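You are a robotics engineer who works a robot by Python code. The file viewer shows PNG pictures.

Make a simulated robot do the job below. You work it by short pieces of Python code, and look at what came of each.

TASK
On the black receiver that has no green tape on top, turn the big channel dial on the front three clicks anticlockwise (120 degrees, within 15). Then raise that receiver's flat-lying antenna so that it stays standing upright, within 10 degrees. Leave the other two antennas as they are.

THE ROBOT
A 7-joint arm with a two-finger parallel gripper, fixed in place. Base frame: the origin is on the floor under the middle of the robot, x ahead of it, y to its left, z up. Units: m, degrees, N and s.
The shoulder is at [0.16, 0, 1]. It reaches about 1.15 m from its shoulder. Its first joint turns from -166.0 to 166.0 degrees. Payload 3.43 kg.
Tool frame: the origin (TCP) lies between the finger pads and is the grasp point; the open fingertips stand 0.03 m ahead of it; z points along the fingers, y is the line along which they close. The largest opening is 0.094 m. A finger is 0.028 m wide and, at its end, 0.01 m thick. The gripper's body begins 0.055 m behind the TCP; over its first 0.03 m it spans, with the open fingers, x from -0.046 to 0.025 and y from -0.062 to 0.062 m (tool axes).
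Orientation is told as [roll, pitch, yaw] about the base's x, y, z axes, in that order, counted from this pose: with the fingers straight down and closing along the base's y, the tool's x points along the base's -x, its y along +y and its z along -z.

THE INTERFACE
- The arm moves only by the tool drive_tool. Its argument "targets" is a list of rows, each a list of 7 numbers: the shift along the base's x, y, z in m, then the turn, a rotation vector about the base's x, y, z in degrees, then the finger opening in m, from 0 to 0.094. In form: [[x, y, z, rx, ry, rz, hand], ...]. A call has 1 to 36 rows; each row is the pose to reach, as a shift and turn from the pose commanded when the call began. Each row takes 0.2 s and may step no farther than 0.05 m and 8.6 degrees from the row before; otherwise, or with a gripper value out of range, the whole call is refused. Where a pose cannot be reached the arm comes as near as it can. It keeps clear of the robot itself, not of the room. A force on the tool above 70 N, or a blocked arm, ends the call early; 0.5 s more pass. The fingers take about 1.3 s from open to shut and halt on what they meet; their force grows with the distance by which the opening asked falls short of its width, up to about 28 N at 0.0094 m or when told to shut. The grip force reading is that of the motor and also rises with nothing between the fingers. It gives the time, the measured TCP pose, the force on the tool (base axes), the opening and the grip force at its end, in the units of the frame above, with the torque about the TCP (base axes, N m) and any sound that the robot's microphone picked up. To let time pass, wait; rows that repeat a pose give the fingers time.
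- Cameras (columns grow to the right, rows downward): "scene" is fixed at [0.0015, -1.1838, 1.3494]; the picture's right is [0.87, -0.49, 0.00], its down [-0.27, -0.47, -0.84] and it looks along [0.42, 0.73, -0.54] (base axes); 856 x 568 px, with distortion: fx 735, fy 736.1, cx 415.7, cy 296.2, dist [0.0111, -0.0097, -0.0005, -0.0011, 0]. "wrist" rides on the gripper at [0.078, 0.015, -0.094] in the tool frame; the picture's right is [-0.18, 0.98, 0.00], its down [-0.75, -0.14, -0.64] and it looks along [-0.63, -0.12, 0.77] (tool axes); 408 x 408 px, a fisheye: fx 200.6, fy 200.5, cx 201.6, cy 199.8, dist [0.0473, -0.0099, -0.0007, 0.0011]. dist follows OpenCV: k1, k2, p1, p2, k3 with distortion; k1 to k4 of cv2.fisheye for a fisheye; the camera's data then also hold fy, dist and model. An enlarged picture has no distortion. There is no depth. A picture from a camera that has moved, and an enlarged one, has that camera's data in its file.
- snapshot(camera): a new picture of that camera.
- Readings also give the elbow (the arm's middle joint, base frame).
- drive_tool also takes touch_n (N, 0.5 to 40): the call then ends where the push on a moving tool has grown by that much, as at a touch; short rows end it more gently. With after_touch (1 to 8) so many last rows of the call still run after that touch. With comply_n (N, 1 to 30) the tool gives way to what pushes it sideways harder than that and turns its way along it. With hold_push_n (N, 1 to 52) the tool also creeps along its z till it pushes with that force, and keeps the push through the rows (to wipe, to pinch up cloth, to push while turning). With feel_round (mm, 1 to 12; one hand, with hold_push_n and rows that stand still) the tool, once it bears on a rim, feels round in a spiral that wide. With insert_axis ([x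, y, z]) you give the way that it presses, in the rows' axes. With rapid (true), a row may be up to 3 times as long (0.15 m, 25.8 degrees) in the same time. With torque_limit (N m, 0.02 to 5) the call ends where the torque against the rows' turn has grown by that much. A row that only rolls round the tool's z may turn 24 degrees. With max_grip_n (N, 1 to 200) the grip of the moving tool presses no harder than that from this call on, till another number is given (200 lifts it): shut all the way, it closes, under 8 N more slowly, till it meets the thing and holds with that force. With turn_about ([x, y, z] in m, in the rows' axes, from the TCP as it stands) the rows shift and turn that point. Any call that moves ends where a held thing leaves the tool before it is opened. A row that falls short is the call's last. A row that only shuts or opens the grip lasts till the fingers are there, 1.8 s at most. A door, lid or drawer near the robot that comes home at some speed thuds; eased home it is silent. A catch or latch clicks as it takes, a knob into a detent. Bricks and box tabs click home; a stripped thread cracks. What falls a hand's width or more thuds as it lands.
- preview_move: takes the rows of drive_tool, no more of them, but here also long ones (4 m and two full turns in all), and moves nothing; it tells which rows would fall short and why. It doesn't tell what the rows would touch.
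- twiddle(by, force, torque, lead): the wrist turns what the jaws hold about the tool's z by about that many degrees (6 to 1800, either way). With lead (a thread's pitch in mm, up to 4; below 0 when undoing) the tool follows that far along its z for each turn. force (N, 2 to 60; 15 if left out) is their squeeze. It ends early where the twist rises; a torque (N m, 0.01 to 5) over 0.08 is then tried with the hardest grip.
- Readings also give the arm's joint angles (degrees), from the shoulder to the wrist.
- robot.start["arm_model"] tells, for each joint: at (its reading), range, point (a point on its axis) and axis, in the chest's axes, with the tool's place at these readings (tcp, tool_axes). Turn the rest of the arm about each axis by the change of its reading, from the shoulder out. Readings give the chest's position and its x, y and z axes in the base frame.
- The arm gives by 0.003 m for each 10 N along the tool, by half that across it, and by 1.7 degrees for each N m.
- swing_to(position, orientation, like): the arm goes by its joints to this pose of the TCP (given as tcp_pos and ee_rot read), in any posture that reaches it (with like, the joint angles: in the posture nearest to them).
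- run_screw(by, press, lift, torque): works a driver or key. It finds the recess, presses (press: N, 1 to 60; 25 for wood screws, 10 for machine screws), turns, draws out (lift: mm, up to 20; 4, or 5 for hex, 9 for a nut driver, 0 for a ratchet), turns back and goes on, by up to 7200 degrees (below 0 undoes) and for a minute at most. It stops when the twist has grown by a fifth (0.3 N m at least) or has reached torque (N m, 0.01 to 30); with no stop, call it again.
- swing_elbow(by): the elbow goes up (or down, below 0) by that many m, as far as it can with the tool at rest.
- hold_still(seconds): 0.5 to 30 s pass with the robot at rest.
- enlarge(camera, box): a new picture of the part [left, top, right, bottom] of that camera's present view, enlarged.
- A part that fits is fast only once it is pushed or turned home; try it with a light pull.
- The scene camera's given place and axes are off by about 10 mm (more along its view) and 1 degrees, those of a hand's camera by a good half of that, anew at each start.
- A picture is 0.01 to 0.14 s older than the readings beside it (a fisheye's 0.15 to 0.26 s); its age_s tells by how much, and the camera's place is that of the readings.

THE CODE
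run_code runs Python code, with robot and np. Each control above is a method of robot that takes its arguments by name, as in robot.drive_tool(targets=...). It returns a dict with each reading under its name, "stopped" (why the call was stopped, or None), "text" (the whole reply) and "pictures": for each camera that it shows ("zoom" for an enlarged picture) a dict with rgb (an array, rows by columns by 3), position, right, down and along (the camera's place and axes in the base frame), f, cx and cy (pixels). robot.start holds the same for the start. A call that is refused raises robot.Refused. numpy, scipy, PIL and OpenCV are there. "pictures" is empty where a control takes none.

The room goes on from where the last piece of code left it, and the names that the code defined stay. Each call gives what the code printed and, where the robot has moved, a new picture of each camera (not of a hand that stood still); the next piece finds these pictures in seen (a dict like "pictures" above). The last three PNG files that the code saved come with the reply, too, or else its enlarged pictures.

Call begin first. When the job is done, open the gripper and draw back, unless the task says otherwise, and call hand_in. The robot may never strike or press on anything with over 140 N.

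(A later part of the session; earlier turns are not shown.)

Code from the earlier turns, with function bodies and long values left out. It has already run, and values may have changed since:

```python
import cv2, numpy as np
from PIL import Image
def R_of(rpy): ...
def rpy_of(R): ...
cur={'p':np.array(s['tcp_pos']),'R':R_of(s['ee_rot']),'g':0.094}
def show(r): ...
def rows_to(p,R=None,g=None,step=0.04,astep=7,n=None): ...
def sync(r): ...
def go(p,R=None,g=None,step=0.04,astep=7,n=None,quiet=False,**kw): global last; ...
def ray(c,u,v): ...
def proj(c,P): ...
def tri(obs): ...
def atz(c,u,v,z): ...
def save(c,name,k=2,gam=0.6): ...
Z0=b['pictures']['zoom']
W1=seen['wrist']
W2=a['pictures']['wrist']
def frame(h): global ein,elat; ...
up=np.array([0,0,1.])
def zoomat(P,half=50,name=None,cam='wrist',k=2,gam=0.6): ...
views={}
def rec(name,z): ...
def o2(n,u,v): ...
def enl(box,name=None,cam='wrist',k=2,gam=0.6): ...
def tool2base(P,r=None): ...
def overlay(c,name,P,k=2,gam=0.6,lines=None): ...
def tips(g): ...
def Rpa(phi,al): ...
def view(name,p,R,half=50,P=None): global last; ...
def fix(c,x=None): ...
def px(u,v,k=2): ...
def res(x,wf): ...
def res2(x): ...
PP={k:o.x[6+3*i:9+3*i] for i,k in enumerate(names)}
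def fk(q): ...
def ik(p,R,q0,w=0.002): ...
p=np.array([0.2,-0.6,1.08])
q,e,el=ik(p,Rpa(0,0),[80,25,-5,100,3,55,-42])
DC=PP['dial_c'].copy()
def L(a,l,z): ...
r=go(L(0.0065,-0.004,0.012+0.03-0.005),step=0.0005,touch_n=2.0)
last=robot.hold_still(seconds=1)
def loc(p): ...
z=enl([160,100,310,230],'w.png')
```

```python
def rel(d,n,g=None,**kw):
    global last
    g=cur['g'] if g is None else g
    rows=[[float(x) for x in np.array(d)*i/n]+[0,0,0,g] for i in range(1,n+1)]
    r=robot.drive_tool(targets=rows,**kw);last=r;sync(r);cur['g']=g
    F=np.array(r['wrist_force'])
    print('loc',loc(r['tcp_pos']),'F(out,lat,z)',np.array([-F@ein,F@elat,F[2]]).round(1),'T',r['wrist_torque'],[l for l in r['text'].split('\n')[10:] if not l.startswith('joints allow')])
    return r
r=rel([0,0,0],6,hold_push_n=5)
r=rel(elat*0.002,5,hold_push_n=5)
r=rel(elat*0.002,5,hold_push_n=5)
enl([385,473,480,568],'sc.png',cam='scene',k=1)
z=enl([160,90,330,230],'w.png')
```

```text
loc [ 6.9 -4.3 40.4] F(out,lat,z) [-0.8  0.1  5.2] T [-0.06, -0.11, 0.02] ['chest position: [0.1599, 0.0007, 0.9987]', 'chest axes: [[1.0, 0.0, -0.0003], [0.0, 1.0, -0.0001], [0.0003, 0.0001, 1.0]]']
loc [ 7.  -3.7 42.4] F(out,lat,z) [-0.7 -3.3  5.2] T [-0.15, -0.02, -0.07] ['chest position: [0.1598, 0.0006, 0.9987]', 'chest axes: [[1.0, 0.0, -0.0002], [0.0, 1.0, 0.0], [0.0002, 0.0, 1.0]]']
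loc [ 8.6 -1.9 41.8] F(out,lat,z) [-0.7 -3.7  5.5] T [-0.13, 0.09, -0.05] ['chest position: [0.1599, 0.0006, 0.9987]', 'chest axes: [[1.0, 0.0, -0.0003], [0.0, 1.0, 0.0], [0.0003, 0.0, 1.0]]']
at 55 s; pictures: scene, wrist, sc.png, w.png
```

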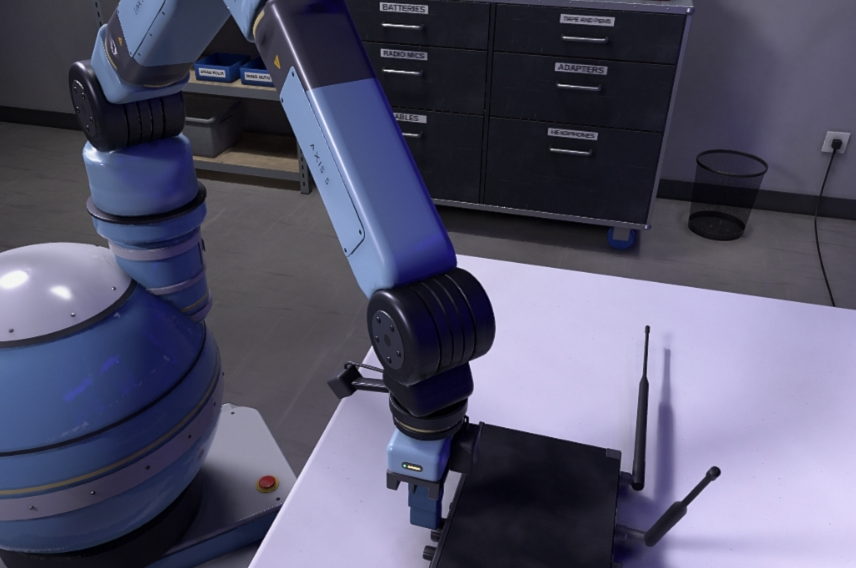

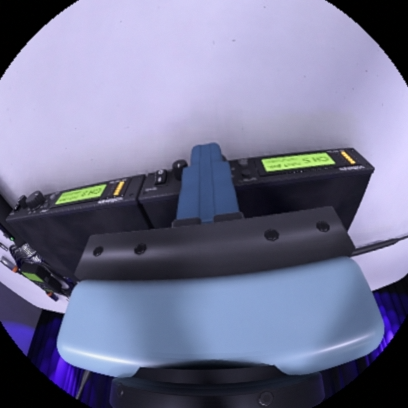

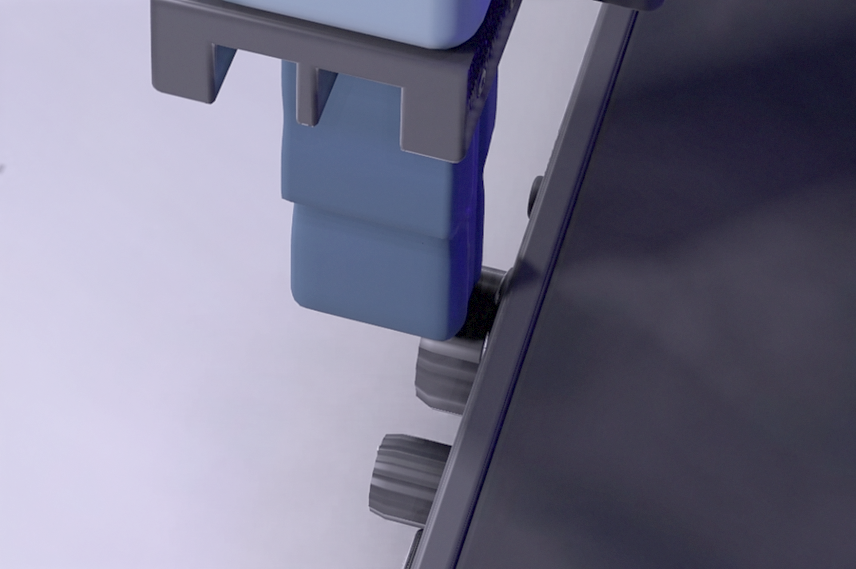

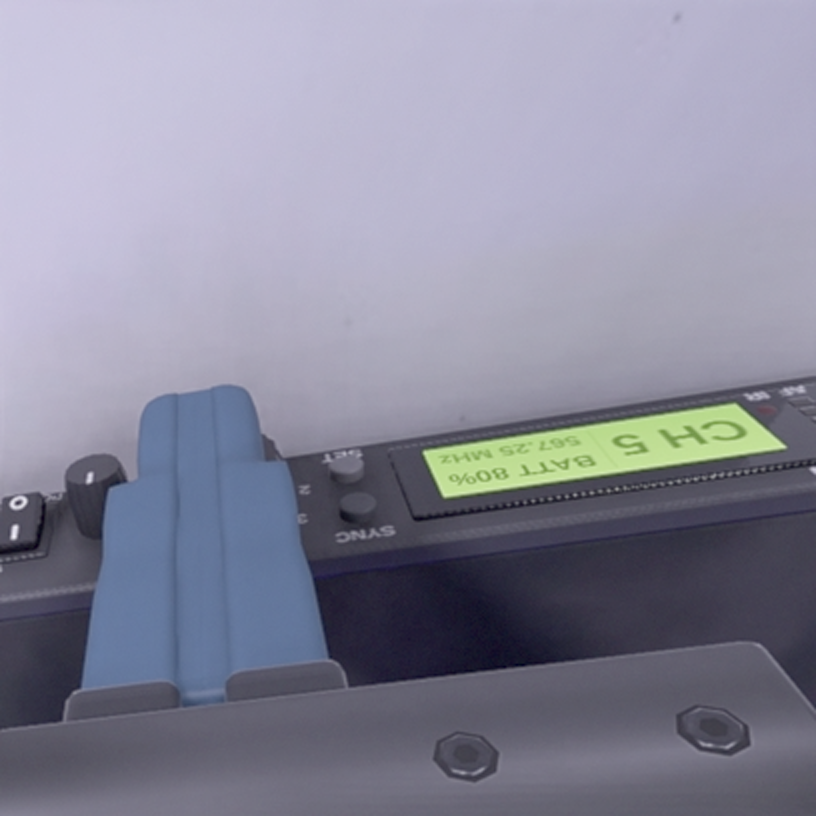

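```python
for i in range(3):
    r=rel(elat*0.002,5,hold_push_n=7)
enl([385,473,480,568],'sc.png',cam='scene',k=1)
z=enl([160,90,330,230],'w.png')
```

```text
loc [ 7.  -0.4 40.5] F(out,lat,z) [ 1.4 -2.1  7.5] T [-0.1, 0.06, -0.04] ['chest position: [0.1598, 0.0007, 0.9987]', 'chest axes: [[1.0, 0.0, -0.0002], [0.0, 1.0, -0.0001], [0.0002, 0.0001, 1.0]]']
loc [ 7.5  4.  41.6] F(out,lat,z) [1.7 2.  6.8] T [0.03, -0.06, 0.0] ['chest position: [0.1599, 0.0007, 0.9987]', 'chest axes: [[1.0, 0.0, -0.0003], [0.0, 1.0, -0.0002], [0.0003, 0.0002, 1.0]]']
loc [ 7.3  5.6 40.7] F(out,lat,z) [2.3 1.8 7. ] T [-0.02, -0.03, 0.01] ['chest position: [0.1599, 0.0008, 0.9987]', 'chest axes: [[1.0, 0.0, -0.0003], [0.0, 1.0, -0.0002], [0.0003, 0.0002, 1.0]]', 'heard: click']
at 59 s; pictures: scene, wrist, sc.png, w.png
```

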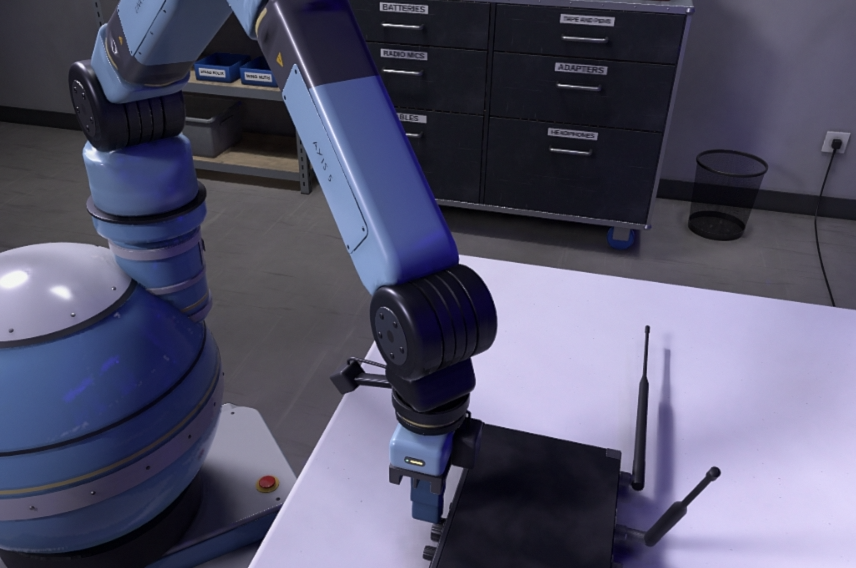

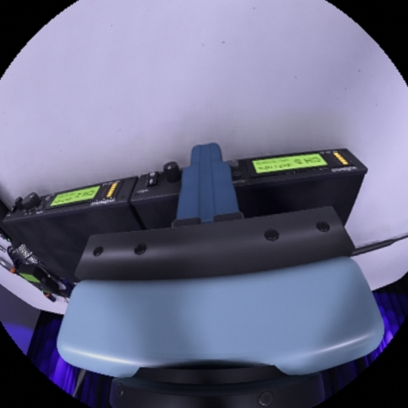

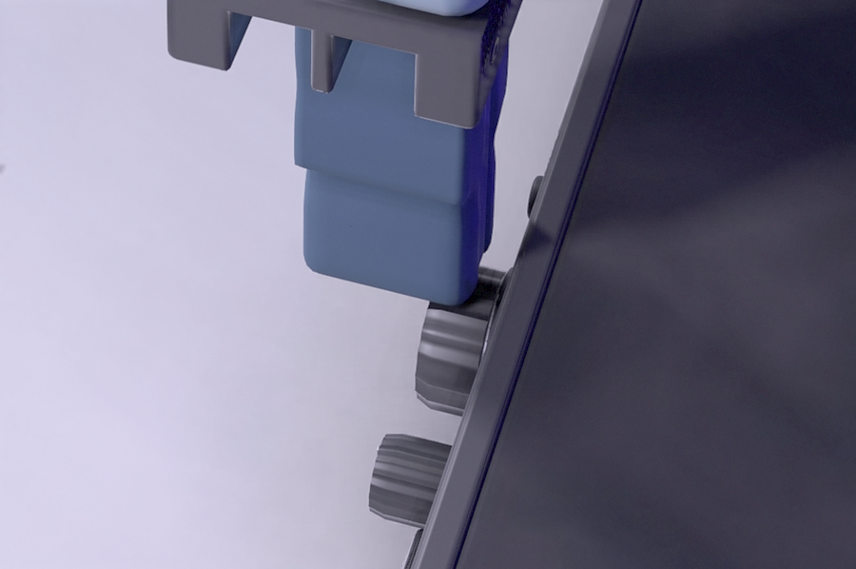

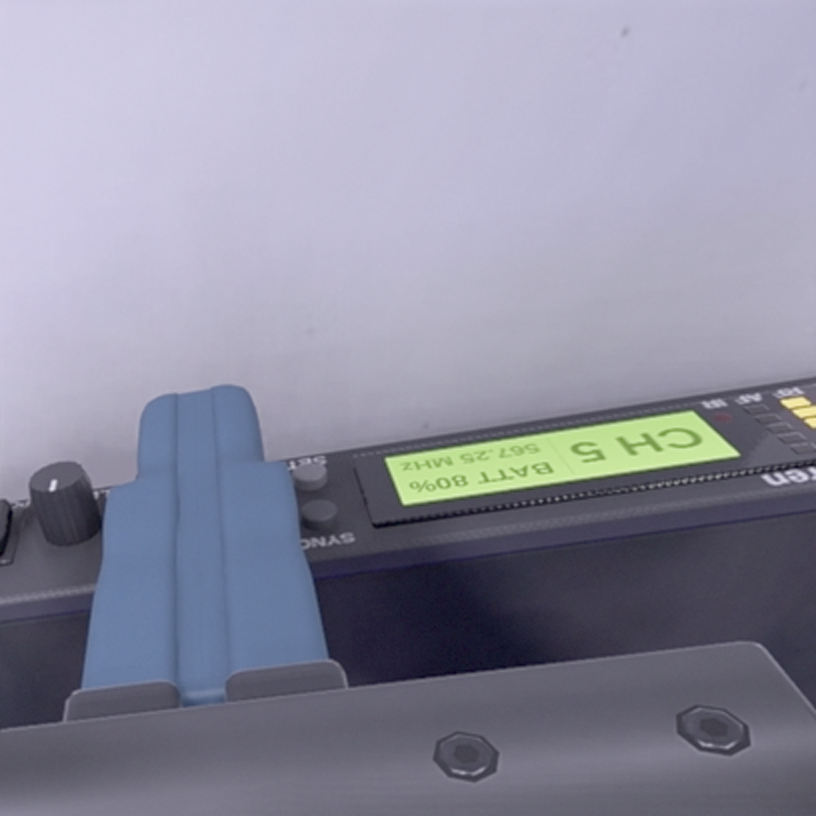

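```python
r=rel(up*0.006,4)
def lookdial(name):
    global last
    go(L(0.045,0.0,0.10),Rpa(0,0),step=0.02,quiet=True)
    go(cur['p'],g=0.06,quiet=True);last=robot.hold_still(seconds=0.6)
    z=zoomat(DC,50);rec(name,z);overlay(fix(z),name+'.png',[PP[k] for k in('dial_c','small_mark','O','I','set','sync','disp_c','disp_d','n4','n5')])
    return z
go(L(0.012,0.005,0.065),step=0.01,quiet=True)
z=lookdial('d1')
```

```text
loc [ 7.4  6.1 43.3] F(out,lat,z) [-0.7  0.6  0. ] T [0.02, 0.0, 0.02] ['chest position: [0.16, 0.0006, 0.9987]', 'chest axes: [[1.0, 0.0, -0.0004], [0.0, 1.0, 0.0001], [0.0004, -0.0001, 1.0]]']
at 64 s; pictures: scene, wrist, d1.png
```

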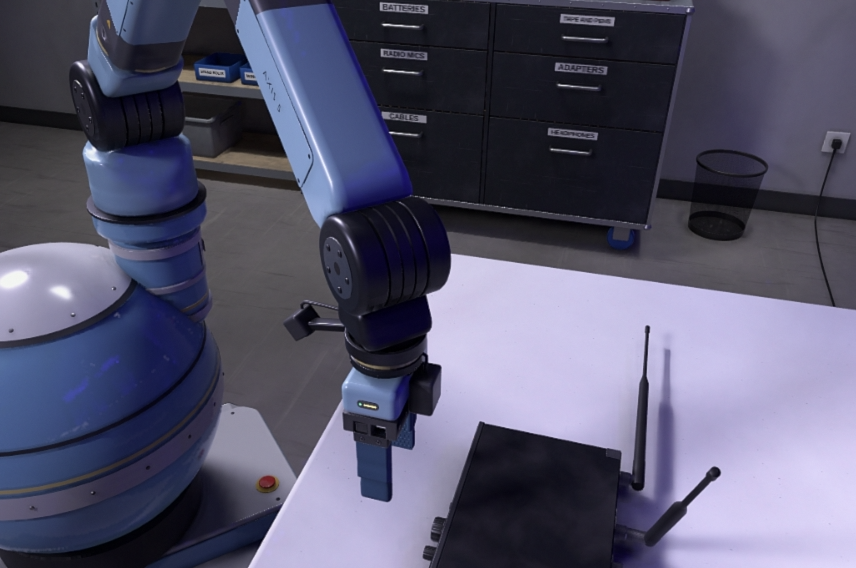

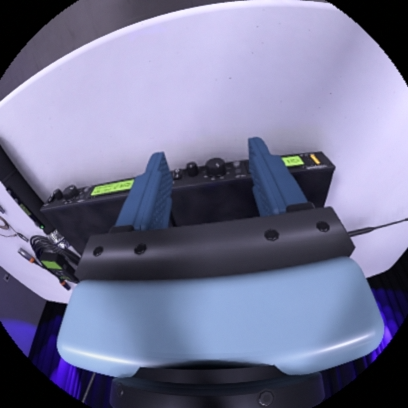

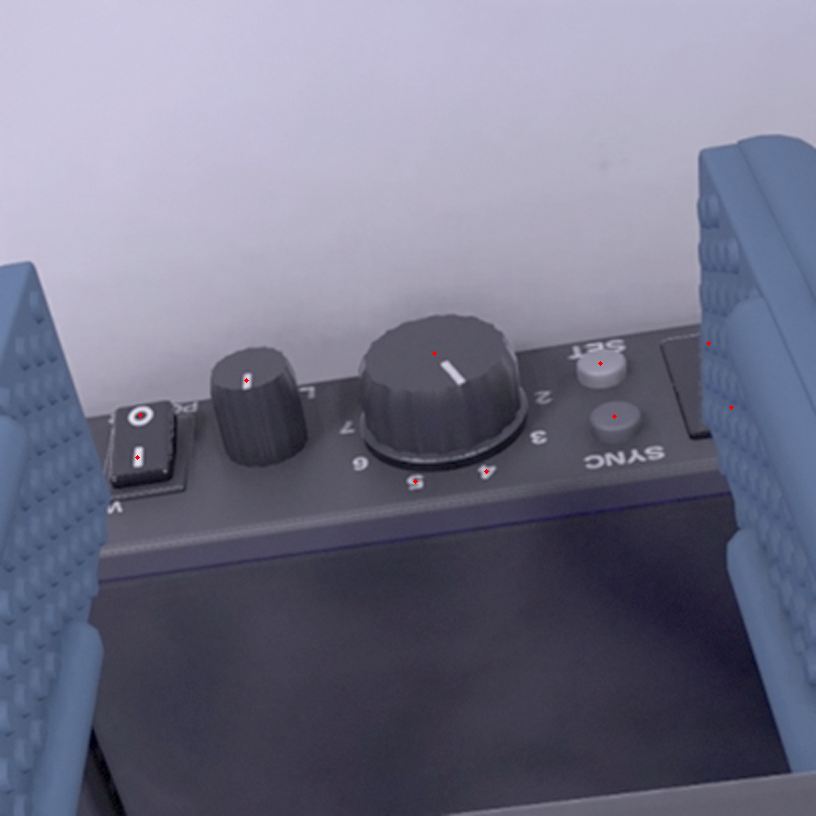

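```python
def stroke():
    global last
    go(cur['p'],g=0.0,quiet=True)
    go(L(0.0065,-0.004,0.062),step=0.015,quiet=True)
    go(L(0.0065,-0.004,0.046),step=0.005,quiet=True)
    r=go(L(0.0065,-0.004,0.037),step=0.0005,touch_n=2.5,quiet=True);print('touch',loc(r['tcp_pos']),r['stopped'])
    rel([0,0,0],6,hold_push_n=7)
    for i in range(5):
        r=rel(elat*0.002,5,hold_push_n=7)
        if 'click' in r['text'] and i>=2: break
    r=rel(up*0.006,4)
    go(L(0.012,0.005,0.065),step=0.01,quiet=True)
stroke();z=lookdial('d2')
```

```text
touch [ 6.7 -6.3 41.1] stopped in row 16: the force on the tool changed by as much as was asked; the commanded pose now lies on the row's line, as far along as the tool got
loc [ 6.7 -6.3 40.9] F(out,lat,z) [1.2 0.6 5.2] T [0.03, 0.01, -0.01] ['chest position: [0.1599, 0.0007, 0.9987]', 'chest axes: [[1.0, 0.0, -0.0003], [0.0, 1.0, -0.0001], [0.0003, 0.0001, 1.0]]']
loc [ 6.7 -5.6 41. ] F(out,lat,z) [-0.6 -4.3  8.1] T [-0.15, -0.01, -0.06] ['chest position: [0.1598, 0.0007, 0.9987]', 'chest axes: [[1.0, 0.0, -0.0002], [0.0, 1.0, -0.0001], [0.0002, 0.0001, 1.0]]']
loc [ 6.7 -1.1 40.4] F(out,lat,z) [ 1.1 -1.   8. ] T [-0.02, -0.02, 0.01] ['chest position: [0.1599, 0.0007, 0.9987]', 'chest axes: [[1.0, 0.0, -0.0002], [0.0, 1.0, -0.0002], [0.0002, 0.0002, 1.0]]']
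loc [ 6.5  0.  40.7] F(out,lat,z) [ 0.6 -0.9  6.2] T [-0.06, -0.02, -0.02] ['chest position: [0.1598, 0.0007, 0.9987]', 'chest axes: [[1.0, 0.0, -0.0002], [0.0, 1.0, -0.0001], [0.0002, 0.0001, 1.0]]']
loc [ 6.7  2.5 42.3] F(out,lat,z) [-0.   1.1  7.2] T [-0.02, -0.03, -0.03] ['chest position: [0.1599, 0.0007, 0.9987]', 'chest axes: [[1.0, 0.0, -0.0003], [0.0, 1.0, -0.0002], [0.0003, 0.0002, 1.0]]', 'heard: click']
loc [ 6.9  5.2 43.5] F(out,lat,z) [-0.  -0.3  0. ] T [-0.02, 0.03, -0.01] ['chest position: [0.16, 0.0005, 0.9987]', 'chest axes: [[1.0, 0.0, -0.0004], [0.0, 1.0, 0.0001], [0.0004, -0.0001, 1.0]]']
at 83 s; pictures: scene, wrist, d2.png
```

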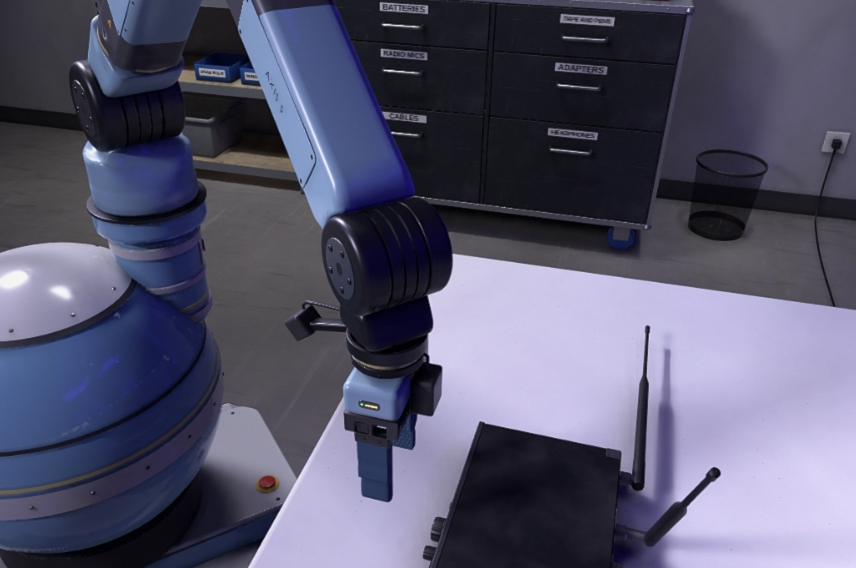

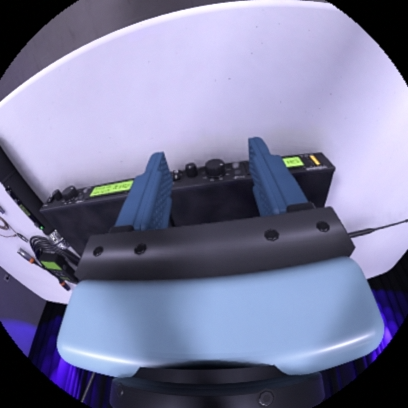

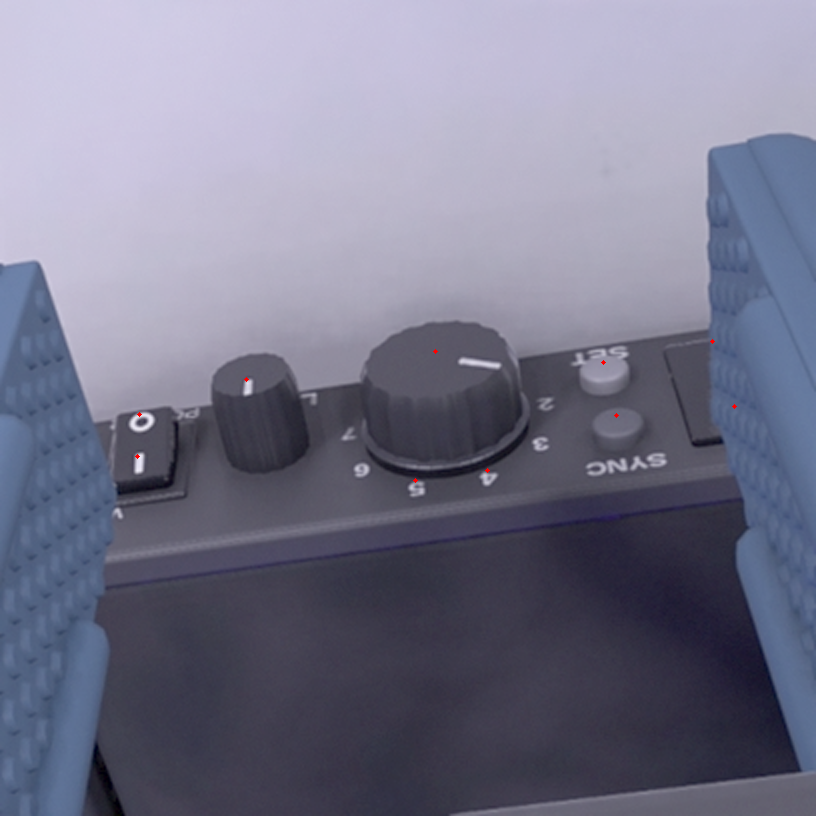

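```python
stroke();z=lookdial('d3')
```

```text
touch [ 5.4 -5.7 41.6] stopped in row 15: the force on the tool changed by as much as was asked; the commanded pose now lies on the row's line, as far along as the tool got
loc [ 6.7 -5.6 41.4] F(out,lat,z) [1.3 0.5 6.5] T [-0.01, -0.04, 0.0] ['chest position: [0.1599, 0.0007, 0.9987]', 'chest axes: [[1.0, 0.0, -0.0002], [0.0, 1.0, -0.0001], [0.0002, 0.0001, 1.0]]']
loc [ 6.7 -5.2 41.4] F(out,lat,z) [ 1.4 -2.   6.6] T [-0.04, -0.05, -0.02] ['chest position: [0.1598, 0.0007, 0.9987]', 'chest axes: [[1.0, 0.0, -0.0002], [0.0, 1.0, -0.0001], [0.0002, 0.0001, 1.0]]']
loc [ 6.4 -3.  40.8] F(out,lat,z) [ 0.1 -1.7  6.5] T [-0.05, -0.01, -0.03] ['chest position: [0.1599, 0.0007, 0.9987]', 'chest axes: [[1.0, 0.0, -0.0003], [0.0, 1.0, -0.0001], [0.0003, 0.0001, 1.0]]']
loc [ 6.2 -1.8 40.9] F(out,lat,z) [ 0.  -2.5  7.7] T [-0.07, 0.0, -0.01] ['chest position: [0.1598, 0.0007, 0.9987]', 'chest axes: [[1.0, 0.0, -0.0002], [0.0, 1.0, -0.0001], [0.0002, 0.0001, 1.0]]']
loc [ 7.2  2.3 40.6] F(out,lat,z) [1.3 1.4 7. ] T [0.03, -0.08, -0.01] ['chest position: [0.1599, 0.0007, 0.9987]', 'chest axes: [[1.0, 0.0, -0.0003], [0.0, 1.0, -0.0001], [0.0003, 0.0001, 1.0]]']
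loc [ 5.9  2.8 41.4] F(out,lat,z) [ 0.7 -0.6  6.4] T [0.01, 0.0, -0.02] ['chest position: [0.1599, 0.0007, 0.9987]', 'chest axes: [[1.0, 0.0, -0.0003], [0.0, 1.0, -0.0001], [0.0003, 0.0001, 1.0]]', 'heard: click']
loc [ 6.6  4.4 45.5] F(out,lat,z) [ 0.1 -0.6  0.4] T [-0.01, 0.05, 0.02] ['chest position: [0.16, 0.0006, 0.9987]', 'chest axes: [[1.0, 0.0, -0.0004], [0.0, 1.0, 0.0], [0.0004, 0.0, 1.0]]']
at 103 s; pictures: scene, wrist, d3.png
```

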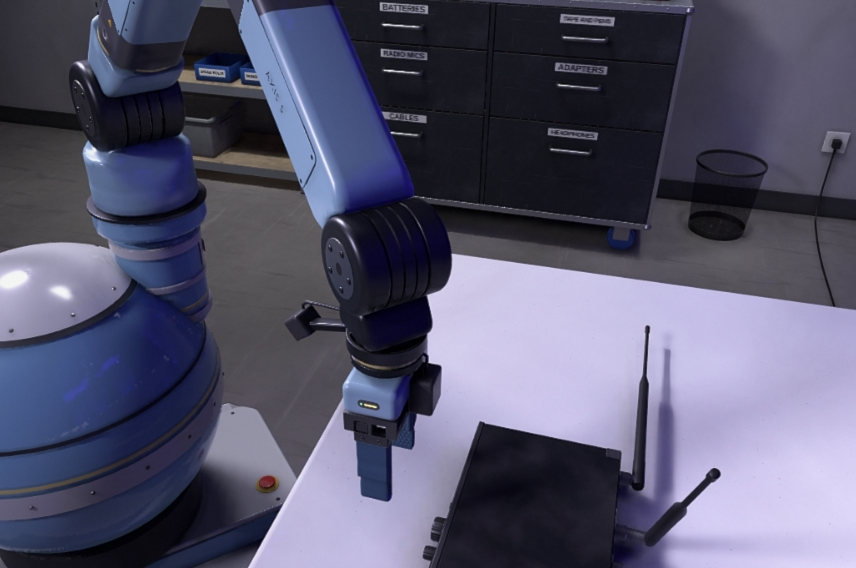

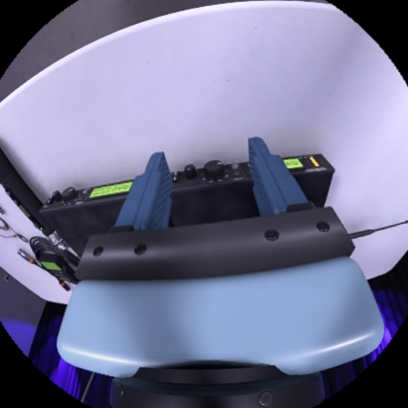

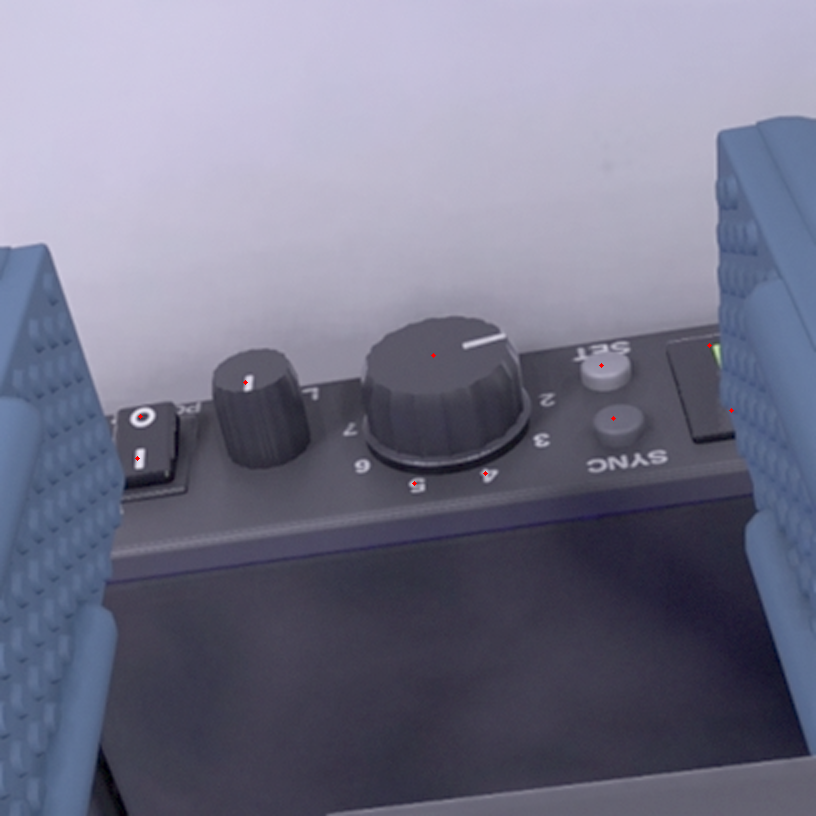

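```python
def ang(n,a,b):
    c=fix(views[n][0]);P=[]
    for uv in(a,b):
        o,d=ray(c,*px(*uv));t=((DC-ein*0.0003-o)@ein)/(d@ein);P.append(o+t*d)
    v=P[1]-P[0];return round(np.degrees(np.arctan2(v@elat,v[2])),1)
print('start',ang('v2',(419,497),(409,538)),ang('a1',(438,357),(419,388)),'d1',ang('d1',(444,362),(463,383)),'d2',ang('d2',(460,361),(500,366)),'d3',ang('d3',(463,346),(505,337)))
Zs=enl([400,300,760,568],cam='scene')
A=Z0['rgb'].astype(float).mean(2);B=Zs['rgb'].astype(float).mean(2)
Image.fromarray(np.stack([A,B,B],2).astype(np.uint8)).save('diff.png')
```

```text
start -18.6 -18.8 d1 20.2 d2 61.5 d3 96.4
at 103 s; pictures: diff.png
```

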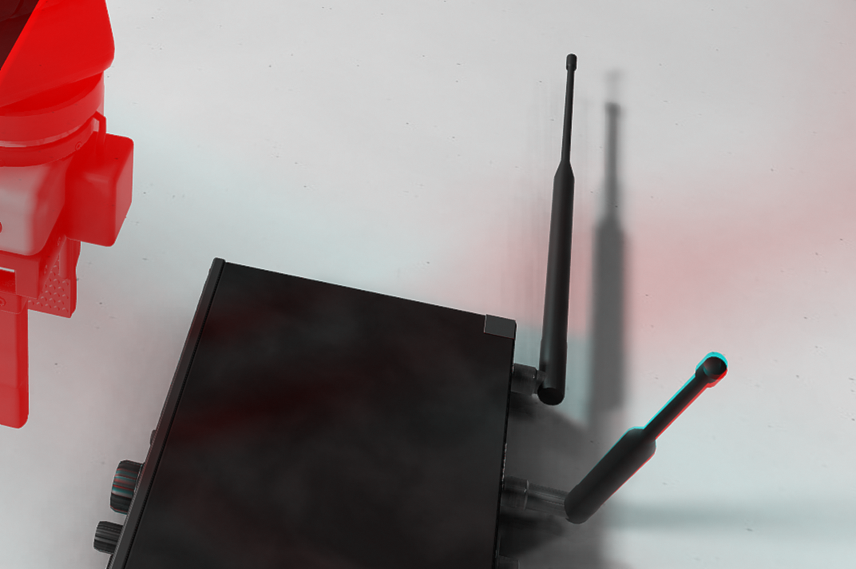

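```python
H=np.array([0.475,-0.80,0.765])
go(L(0.03,0.05,0.22),g=0.094,quiet=True)
go(H+0.09*elat-0.03*ein+0.17*up,Rpa(0,0),quiet=True);last=robot.hold_still(seconds=0.6);show(last)
rec('b1',zoomat(H+0.06*elat,100,'b1.png'))
rec('b1h',zoomat(H,40,'b1h.png'))
```

```text
{'time_s': 106.6, 'tcp_pos': [0.5223, -0.7177, 0.9312], 'ee_rot': [-0.2, 0.0, -46.3], 'wrist_force': [0.6, 0.2, -0.3], 'wrist_torque': [-0.05, -0.03, -0.04], 'finger_gap': 0.0937, 'finger_force': 0.1, 'joint angles': [60.2, 47.1, -5.6, 71.0, 4.4, 62.0, -19.7], 'elbow': [0.3524, -0.3425, 1.3064], 'stopped': None}
['mean force: [0.04, 0.03, -0.1]']
at 107 s; pictures: scene, wrist, b1.png, b1h.png
```

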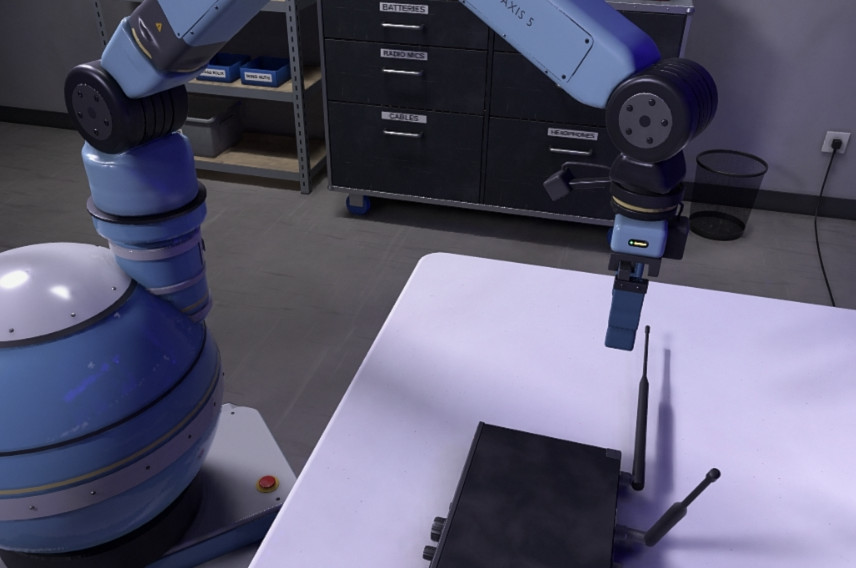

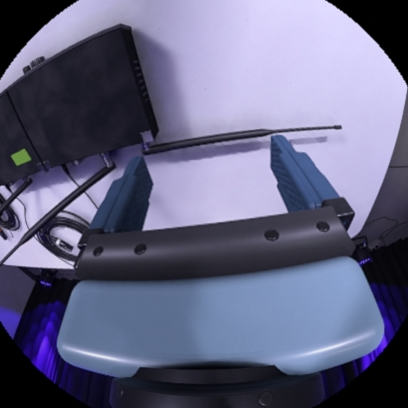

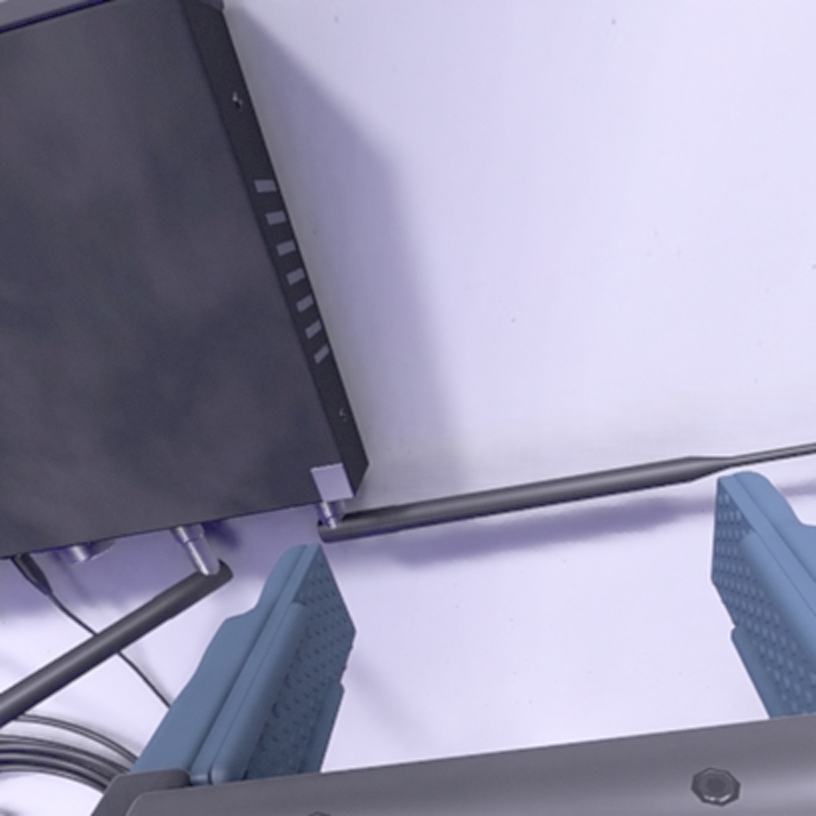

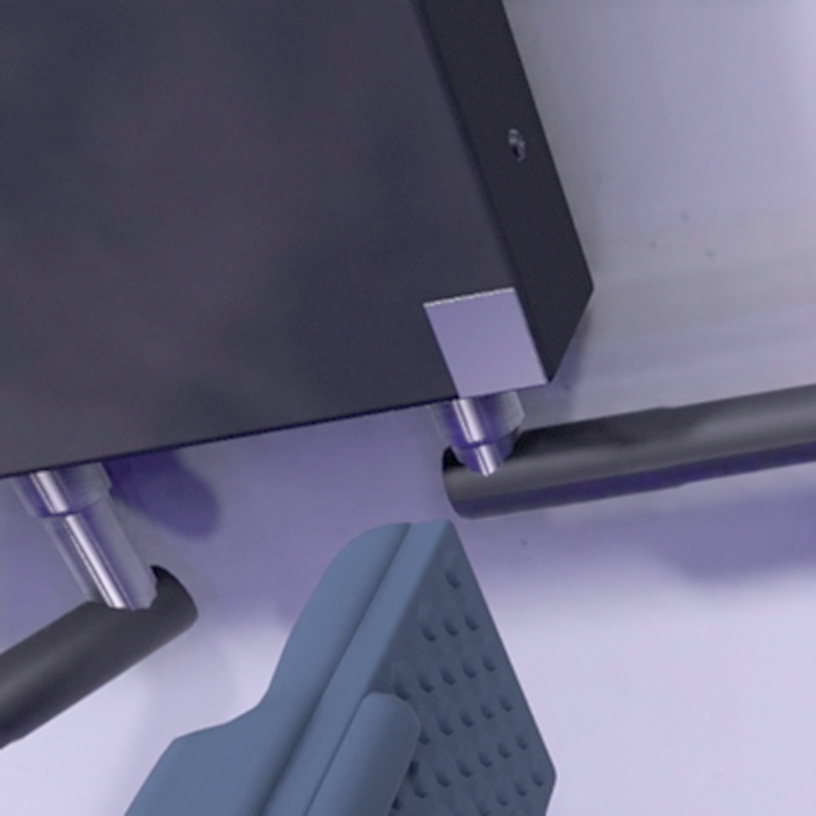

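```python
rec('b1t',enl([240,80,360,200],'b1t.png'))
def Rant(phi):
    p=np.radians(phi);z=-(np.cos(p)*up+np.sin(p)*elat);x=np.cos(p)*elat-np.sin(p)*up
    return np.stack([x,np.cross(z,x),z],1)
go(H+0.17*elat+0.0*ein+0.15*up,Rant(0),quiet=True);last=robot.hold_still(seconds=0.6);show(last)
rec('b2h',zoomat(H,40,'b2h.png'))
rec('b2t',zoomat(H+0.17*elat,70,'b2t.png'))
```

```text
{'time_s': 110.3, 'tcp_pos': [0.5983, -0.682, 0.9131], 'ee_rot': [0.1, -0.1, -136.2], 'wrist_force': [0.2, -0.2, -0.2], 'wrist_torque': [-0.01, 0.02, 0.04], 'finger_gap': 0.0937, 'finger_force': 0.1, 'joint angles': [43.6, 51.2, -25.6, 70.0, 22.0, 63.5, 65.6], 'elbow': [0.4478, -0.2969, 1.2821], 'stopped': None}
['mean force: [0.24, -0.13, 0.14]']
at 110 s; pictures: scene, wrist, b1t.png, b2h.png, b2t.png
```

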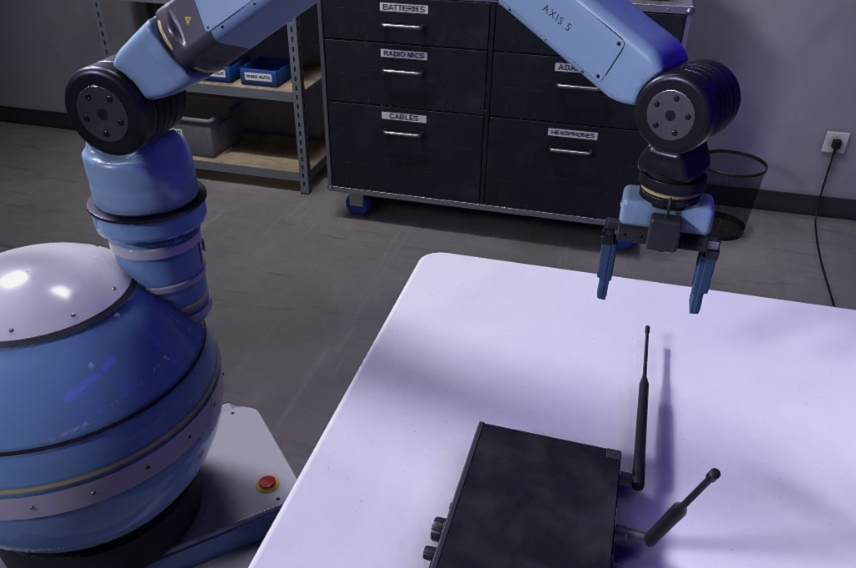

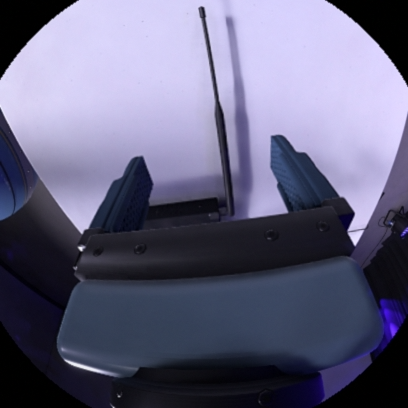

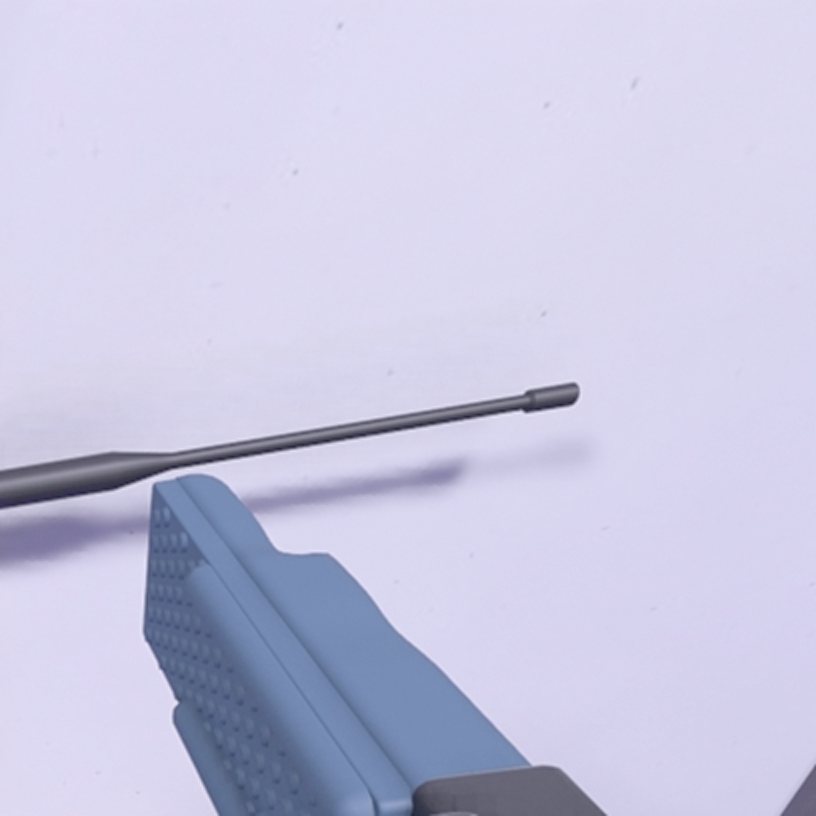

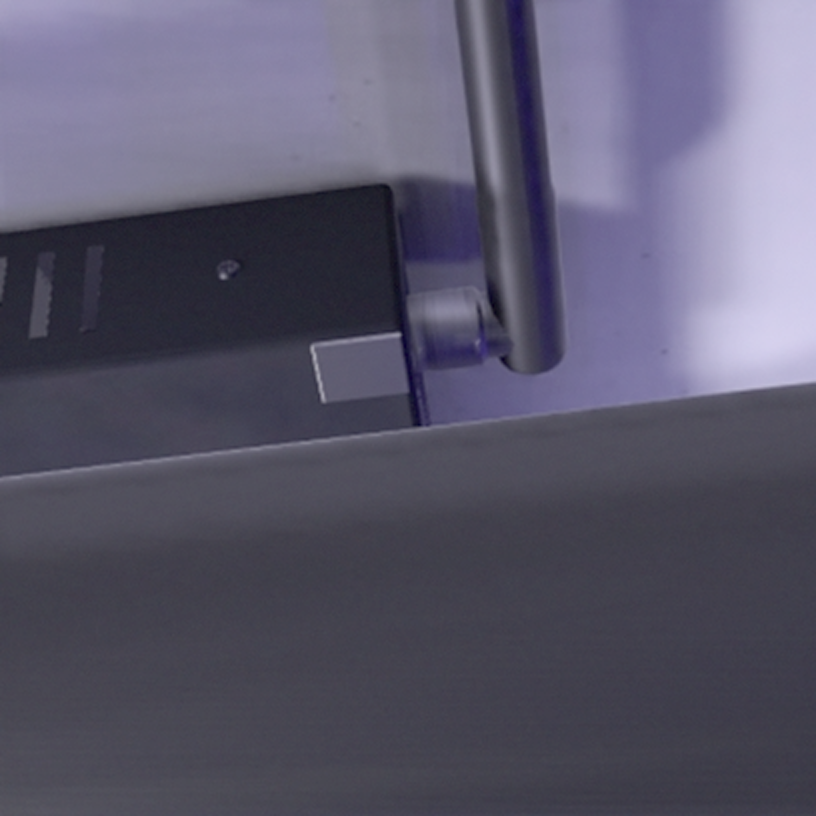

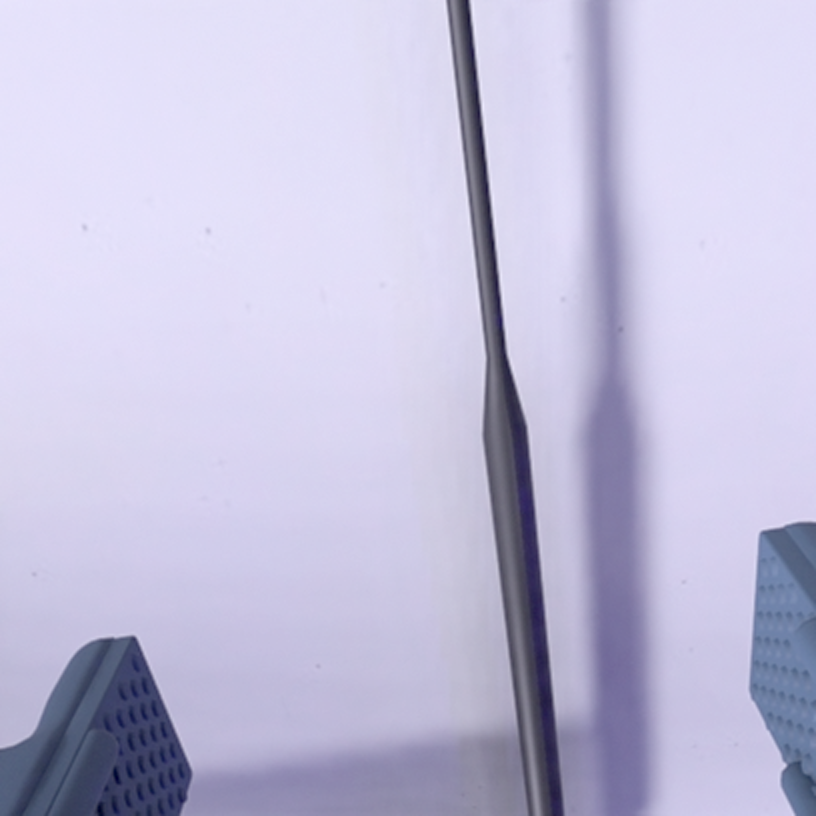

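```python
rec('b2w',seen['wrist'])
def T(*obs):
    return tri([(fix(views[n][0]),*(px(u,v) if n!='b2w' else (u,v))) for n,u,v in obs])
Q={}
for k,o in {'hinge':[('b1h',490,483),('b2h',524,322)],
 'sq1':[('b1h',513,289),('b2h',312,345)],'sq2':[('b1h',425,304),('b2h',324,402)],'sq3':[('b1h',547,383),('b2h',401,334)],
 'screw':[('b1h',516,144),('b2h',228,269)],
 'taper0':[('b1t',114,470),('b2t',505,431)],'taper1':[('b1t',178,460),('b2t',496,356)],
 'tip':[('b1t',575,392),('b2w',201,8)],'bot':[('b1h',593,289),('b2h',388,185)]}.items():
    P,e=T(*o);Q[k]=P;print(k,P,e,loc(P))
d=Q['tip']-Q['hinge'];print(np.linalg.norm(d),np.degrees(np.arctan2(d[1],d[0])),np.degrees(np.arcsin(d[2]/np.linalg.norm(d))))
d=Q['taper0']-Q['hinge'];print(np.linalg.norm(d),np.degrees(np.arctan2(d[1],d[0])),np.degrees(np.arcsin(d[2]/np.linalg.norm(d))))
```

```text
hinge [ 0.4823 -0.8184  0.7618] [0.0015, 0.0015] [-194.9  123.9   -1.3]
sq1 [ 0.4726 -0.7768  0.7817] [0.0003, 0.0003] [-158.1  145.6   18.6]
sq2 [ 0.4626 -0.7862  0.7819] [0.0002, 0.0002] [-158.   131.9   18.8]
sq3 [ 0.4828 -0.7877  0.7815] [0.0002, 0.0002] [-173.1  145.5   18.4]
screw [ 0.4637 -0.7656  0.7617] [0.0003, 0.0003] [-143.9  146.9   -1.4]
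taper0 [ 0.6083 -0.6982  0.7625] [0.0, 0.0] [-195.1  298.    -0.6]
taper1 [ 0.6215 -0.685   0.7647] [0.0003, 0.0003] [-194.6  316.7    1.6]
tip [ 0.7033 -0.607   0.7639] [0.0004, 0.0004] [-194.8  429.7    0.8]
bot [ 0.4831 -0.7874  0.7436] [0.0003, 0.0003] [-173.   145.9  -19.5]
0.30583552769421674 43.72814723403737 0.3934208801278404
0.17413939818432814 43.65047089715336 0.23031636774889705
at 110 s; pictures: none, as the robot has not moved
```

```python
print('hinge from above',loc(atz(fix(views['b1h'][0]),*px(491,484),0.7622)))
print('other tip',[ (P,loc(P),e) for P,e in [tri([(Z0,712,365),(fix(W1),40,205),(fix(W2),26,286)])]])
print('other hinge',loc(atz(fix(views['b1h'][0]),*px(148,615),0.7622)))
HG=L(-0.1948,0.125,-0.001)
u0=(Q['tip']-HG)/np.linalg.norm(Q['tip']-HG)
RG=0.295;G=HG+RG*u0
go(G+up*(0.016+0.05),Rant(0),g=0.04,quiet=True);last=robot.hold_still(seconds=0.6);show(last)
z=zoomat(G,50);rec('c1',z)
overlay(fix(z),'c1.png',[Q['tip'],G,HG+0.25*u0,HG+0.2*u0])
```

```text
hinge from above [-196.3  123.1   -0.9]
other tip [(array([ 0.3193, -0.994 ,  1.0162]), array([-209.2, -115.3,  253.1]), [0.0003, 0.0013, 0.0014])]
other hinge [-210.    52.    -0.9]
{'time_s': 112.1, 'tcp_pos': [0.6946, -0.6131, 0.8275], 'ee_rot': [-0.1, -0.2, -136.3], 'wrist_force': [0.7, -0.4, 0.3], 'wrist_torque': [-0.02, -0.03, 0.01], 'finger_gap': 0.0404, 'finger_force': 0.1, 'joint angles': [35.9, 56.6, -24.2, 71.1, 23.8, 57.1, 73.0], 'elbow': [0.5063, -0.2709, 1.2417], 'stopped': None}
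['mean force: [0.33, 0.12, 0.15]']
at 112 s; pictures: scene, wrist, c1.png
```

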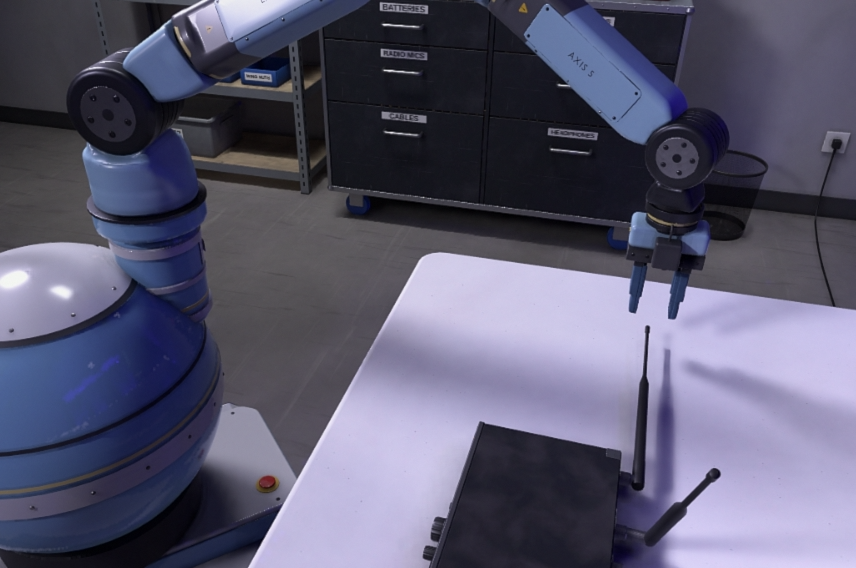

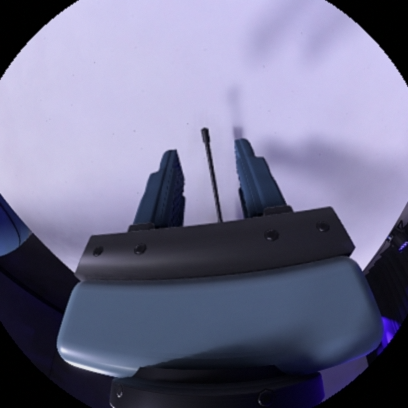

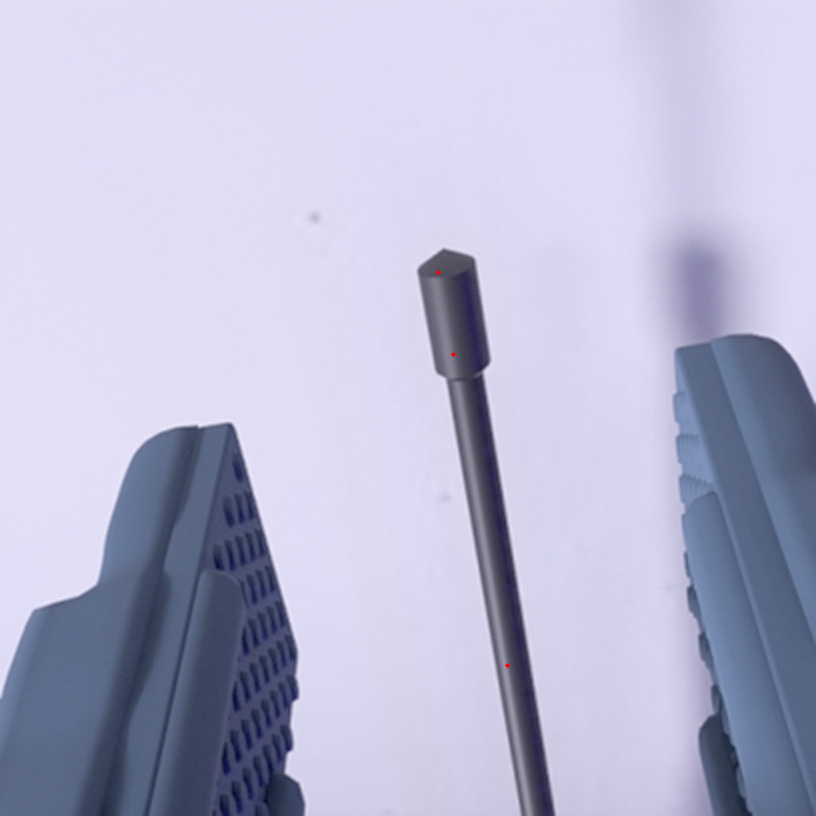

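```python
HG=L(-0.1955,0.1235,-0.001)
TIP=Q['tip']+0.001*ein+0.001*elat
u0=(TIP-HG)/np.linalg.norm(TIP-HG);RG=np.linalg.norm(TIP-HG)-0.008;G=HG+RG*u0;print(RG)
go(G+up*(0.017+0.02),g=0.03,step=0.01,quiet=True)
r=go(G+up*0.017,step=0.003,touch_n=4)
last=robot.hold_still(seconds=0.5);print(loc(last['tcp_pos']),loc(G+up*0.017))
z=zoomat(G,40,'c2.png');rec('c2',z)
```

```text
0.2992268600654304
{'time_s': 114.8, 'tcp_pos': [0.699, -0.6129, 0.779], 'ee_rot': [-0.1, -0.2, -136.3], 'wrist_force': [0.4, 0.2, 0.1], 'wrist_torque': [0.01, 0.02, 0.01], 'finger_gap': 0.0302, 'finger_force': 0.0, 'joint angles': [36.2, 60.1, -23.3, 70.9, 24.8, 53.9, 72.7], 'elbow': [0.5158, -0.2811, 1.2187], 'stopped': None}
["joints allow a turn about the tool's z of: [110.0, -290.0]"]
[-196.1  422.6   16. ] [-195.7  422.7   17.8]
at 115 s; pictures: scene, wrist, c2.png
```

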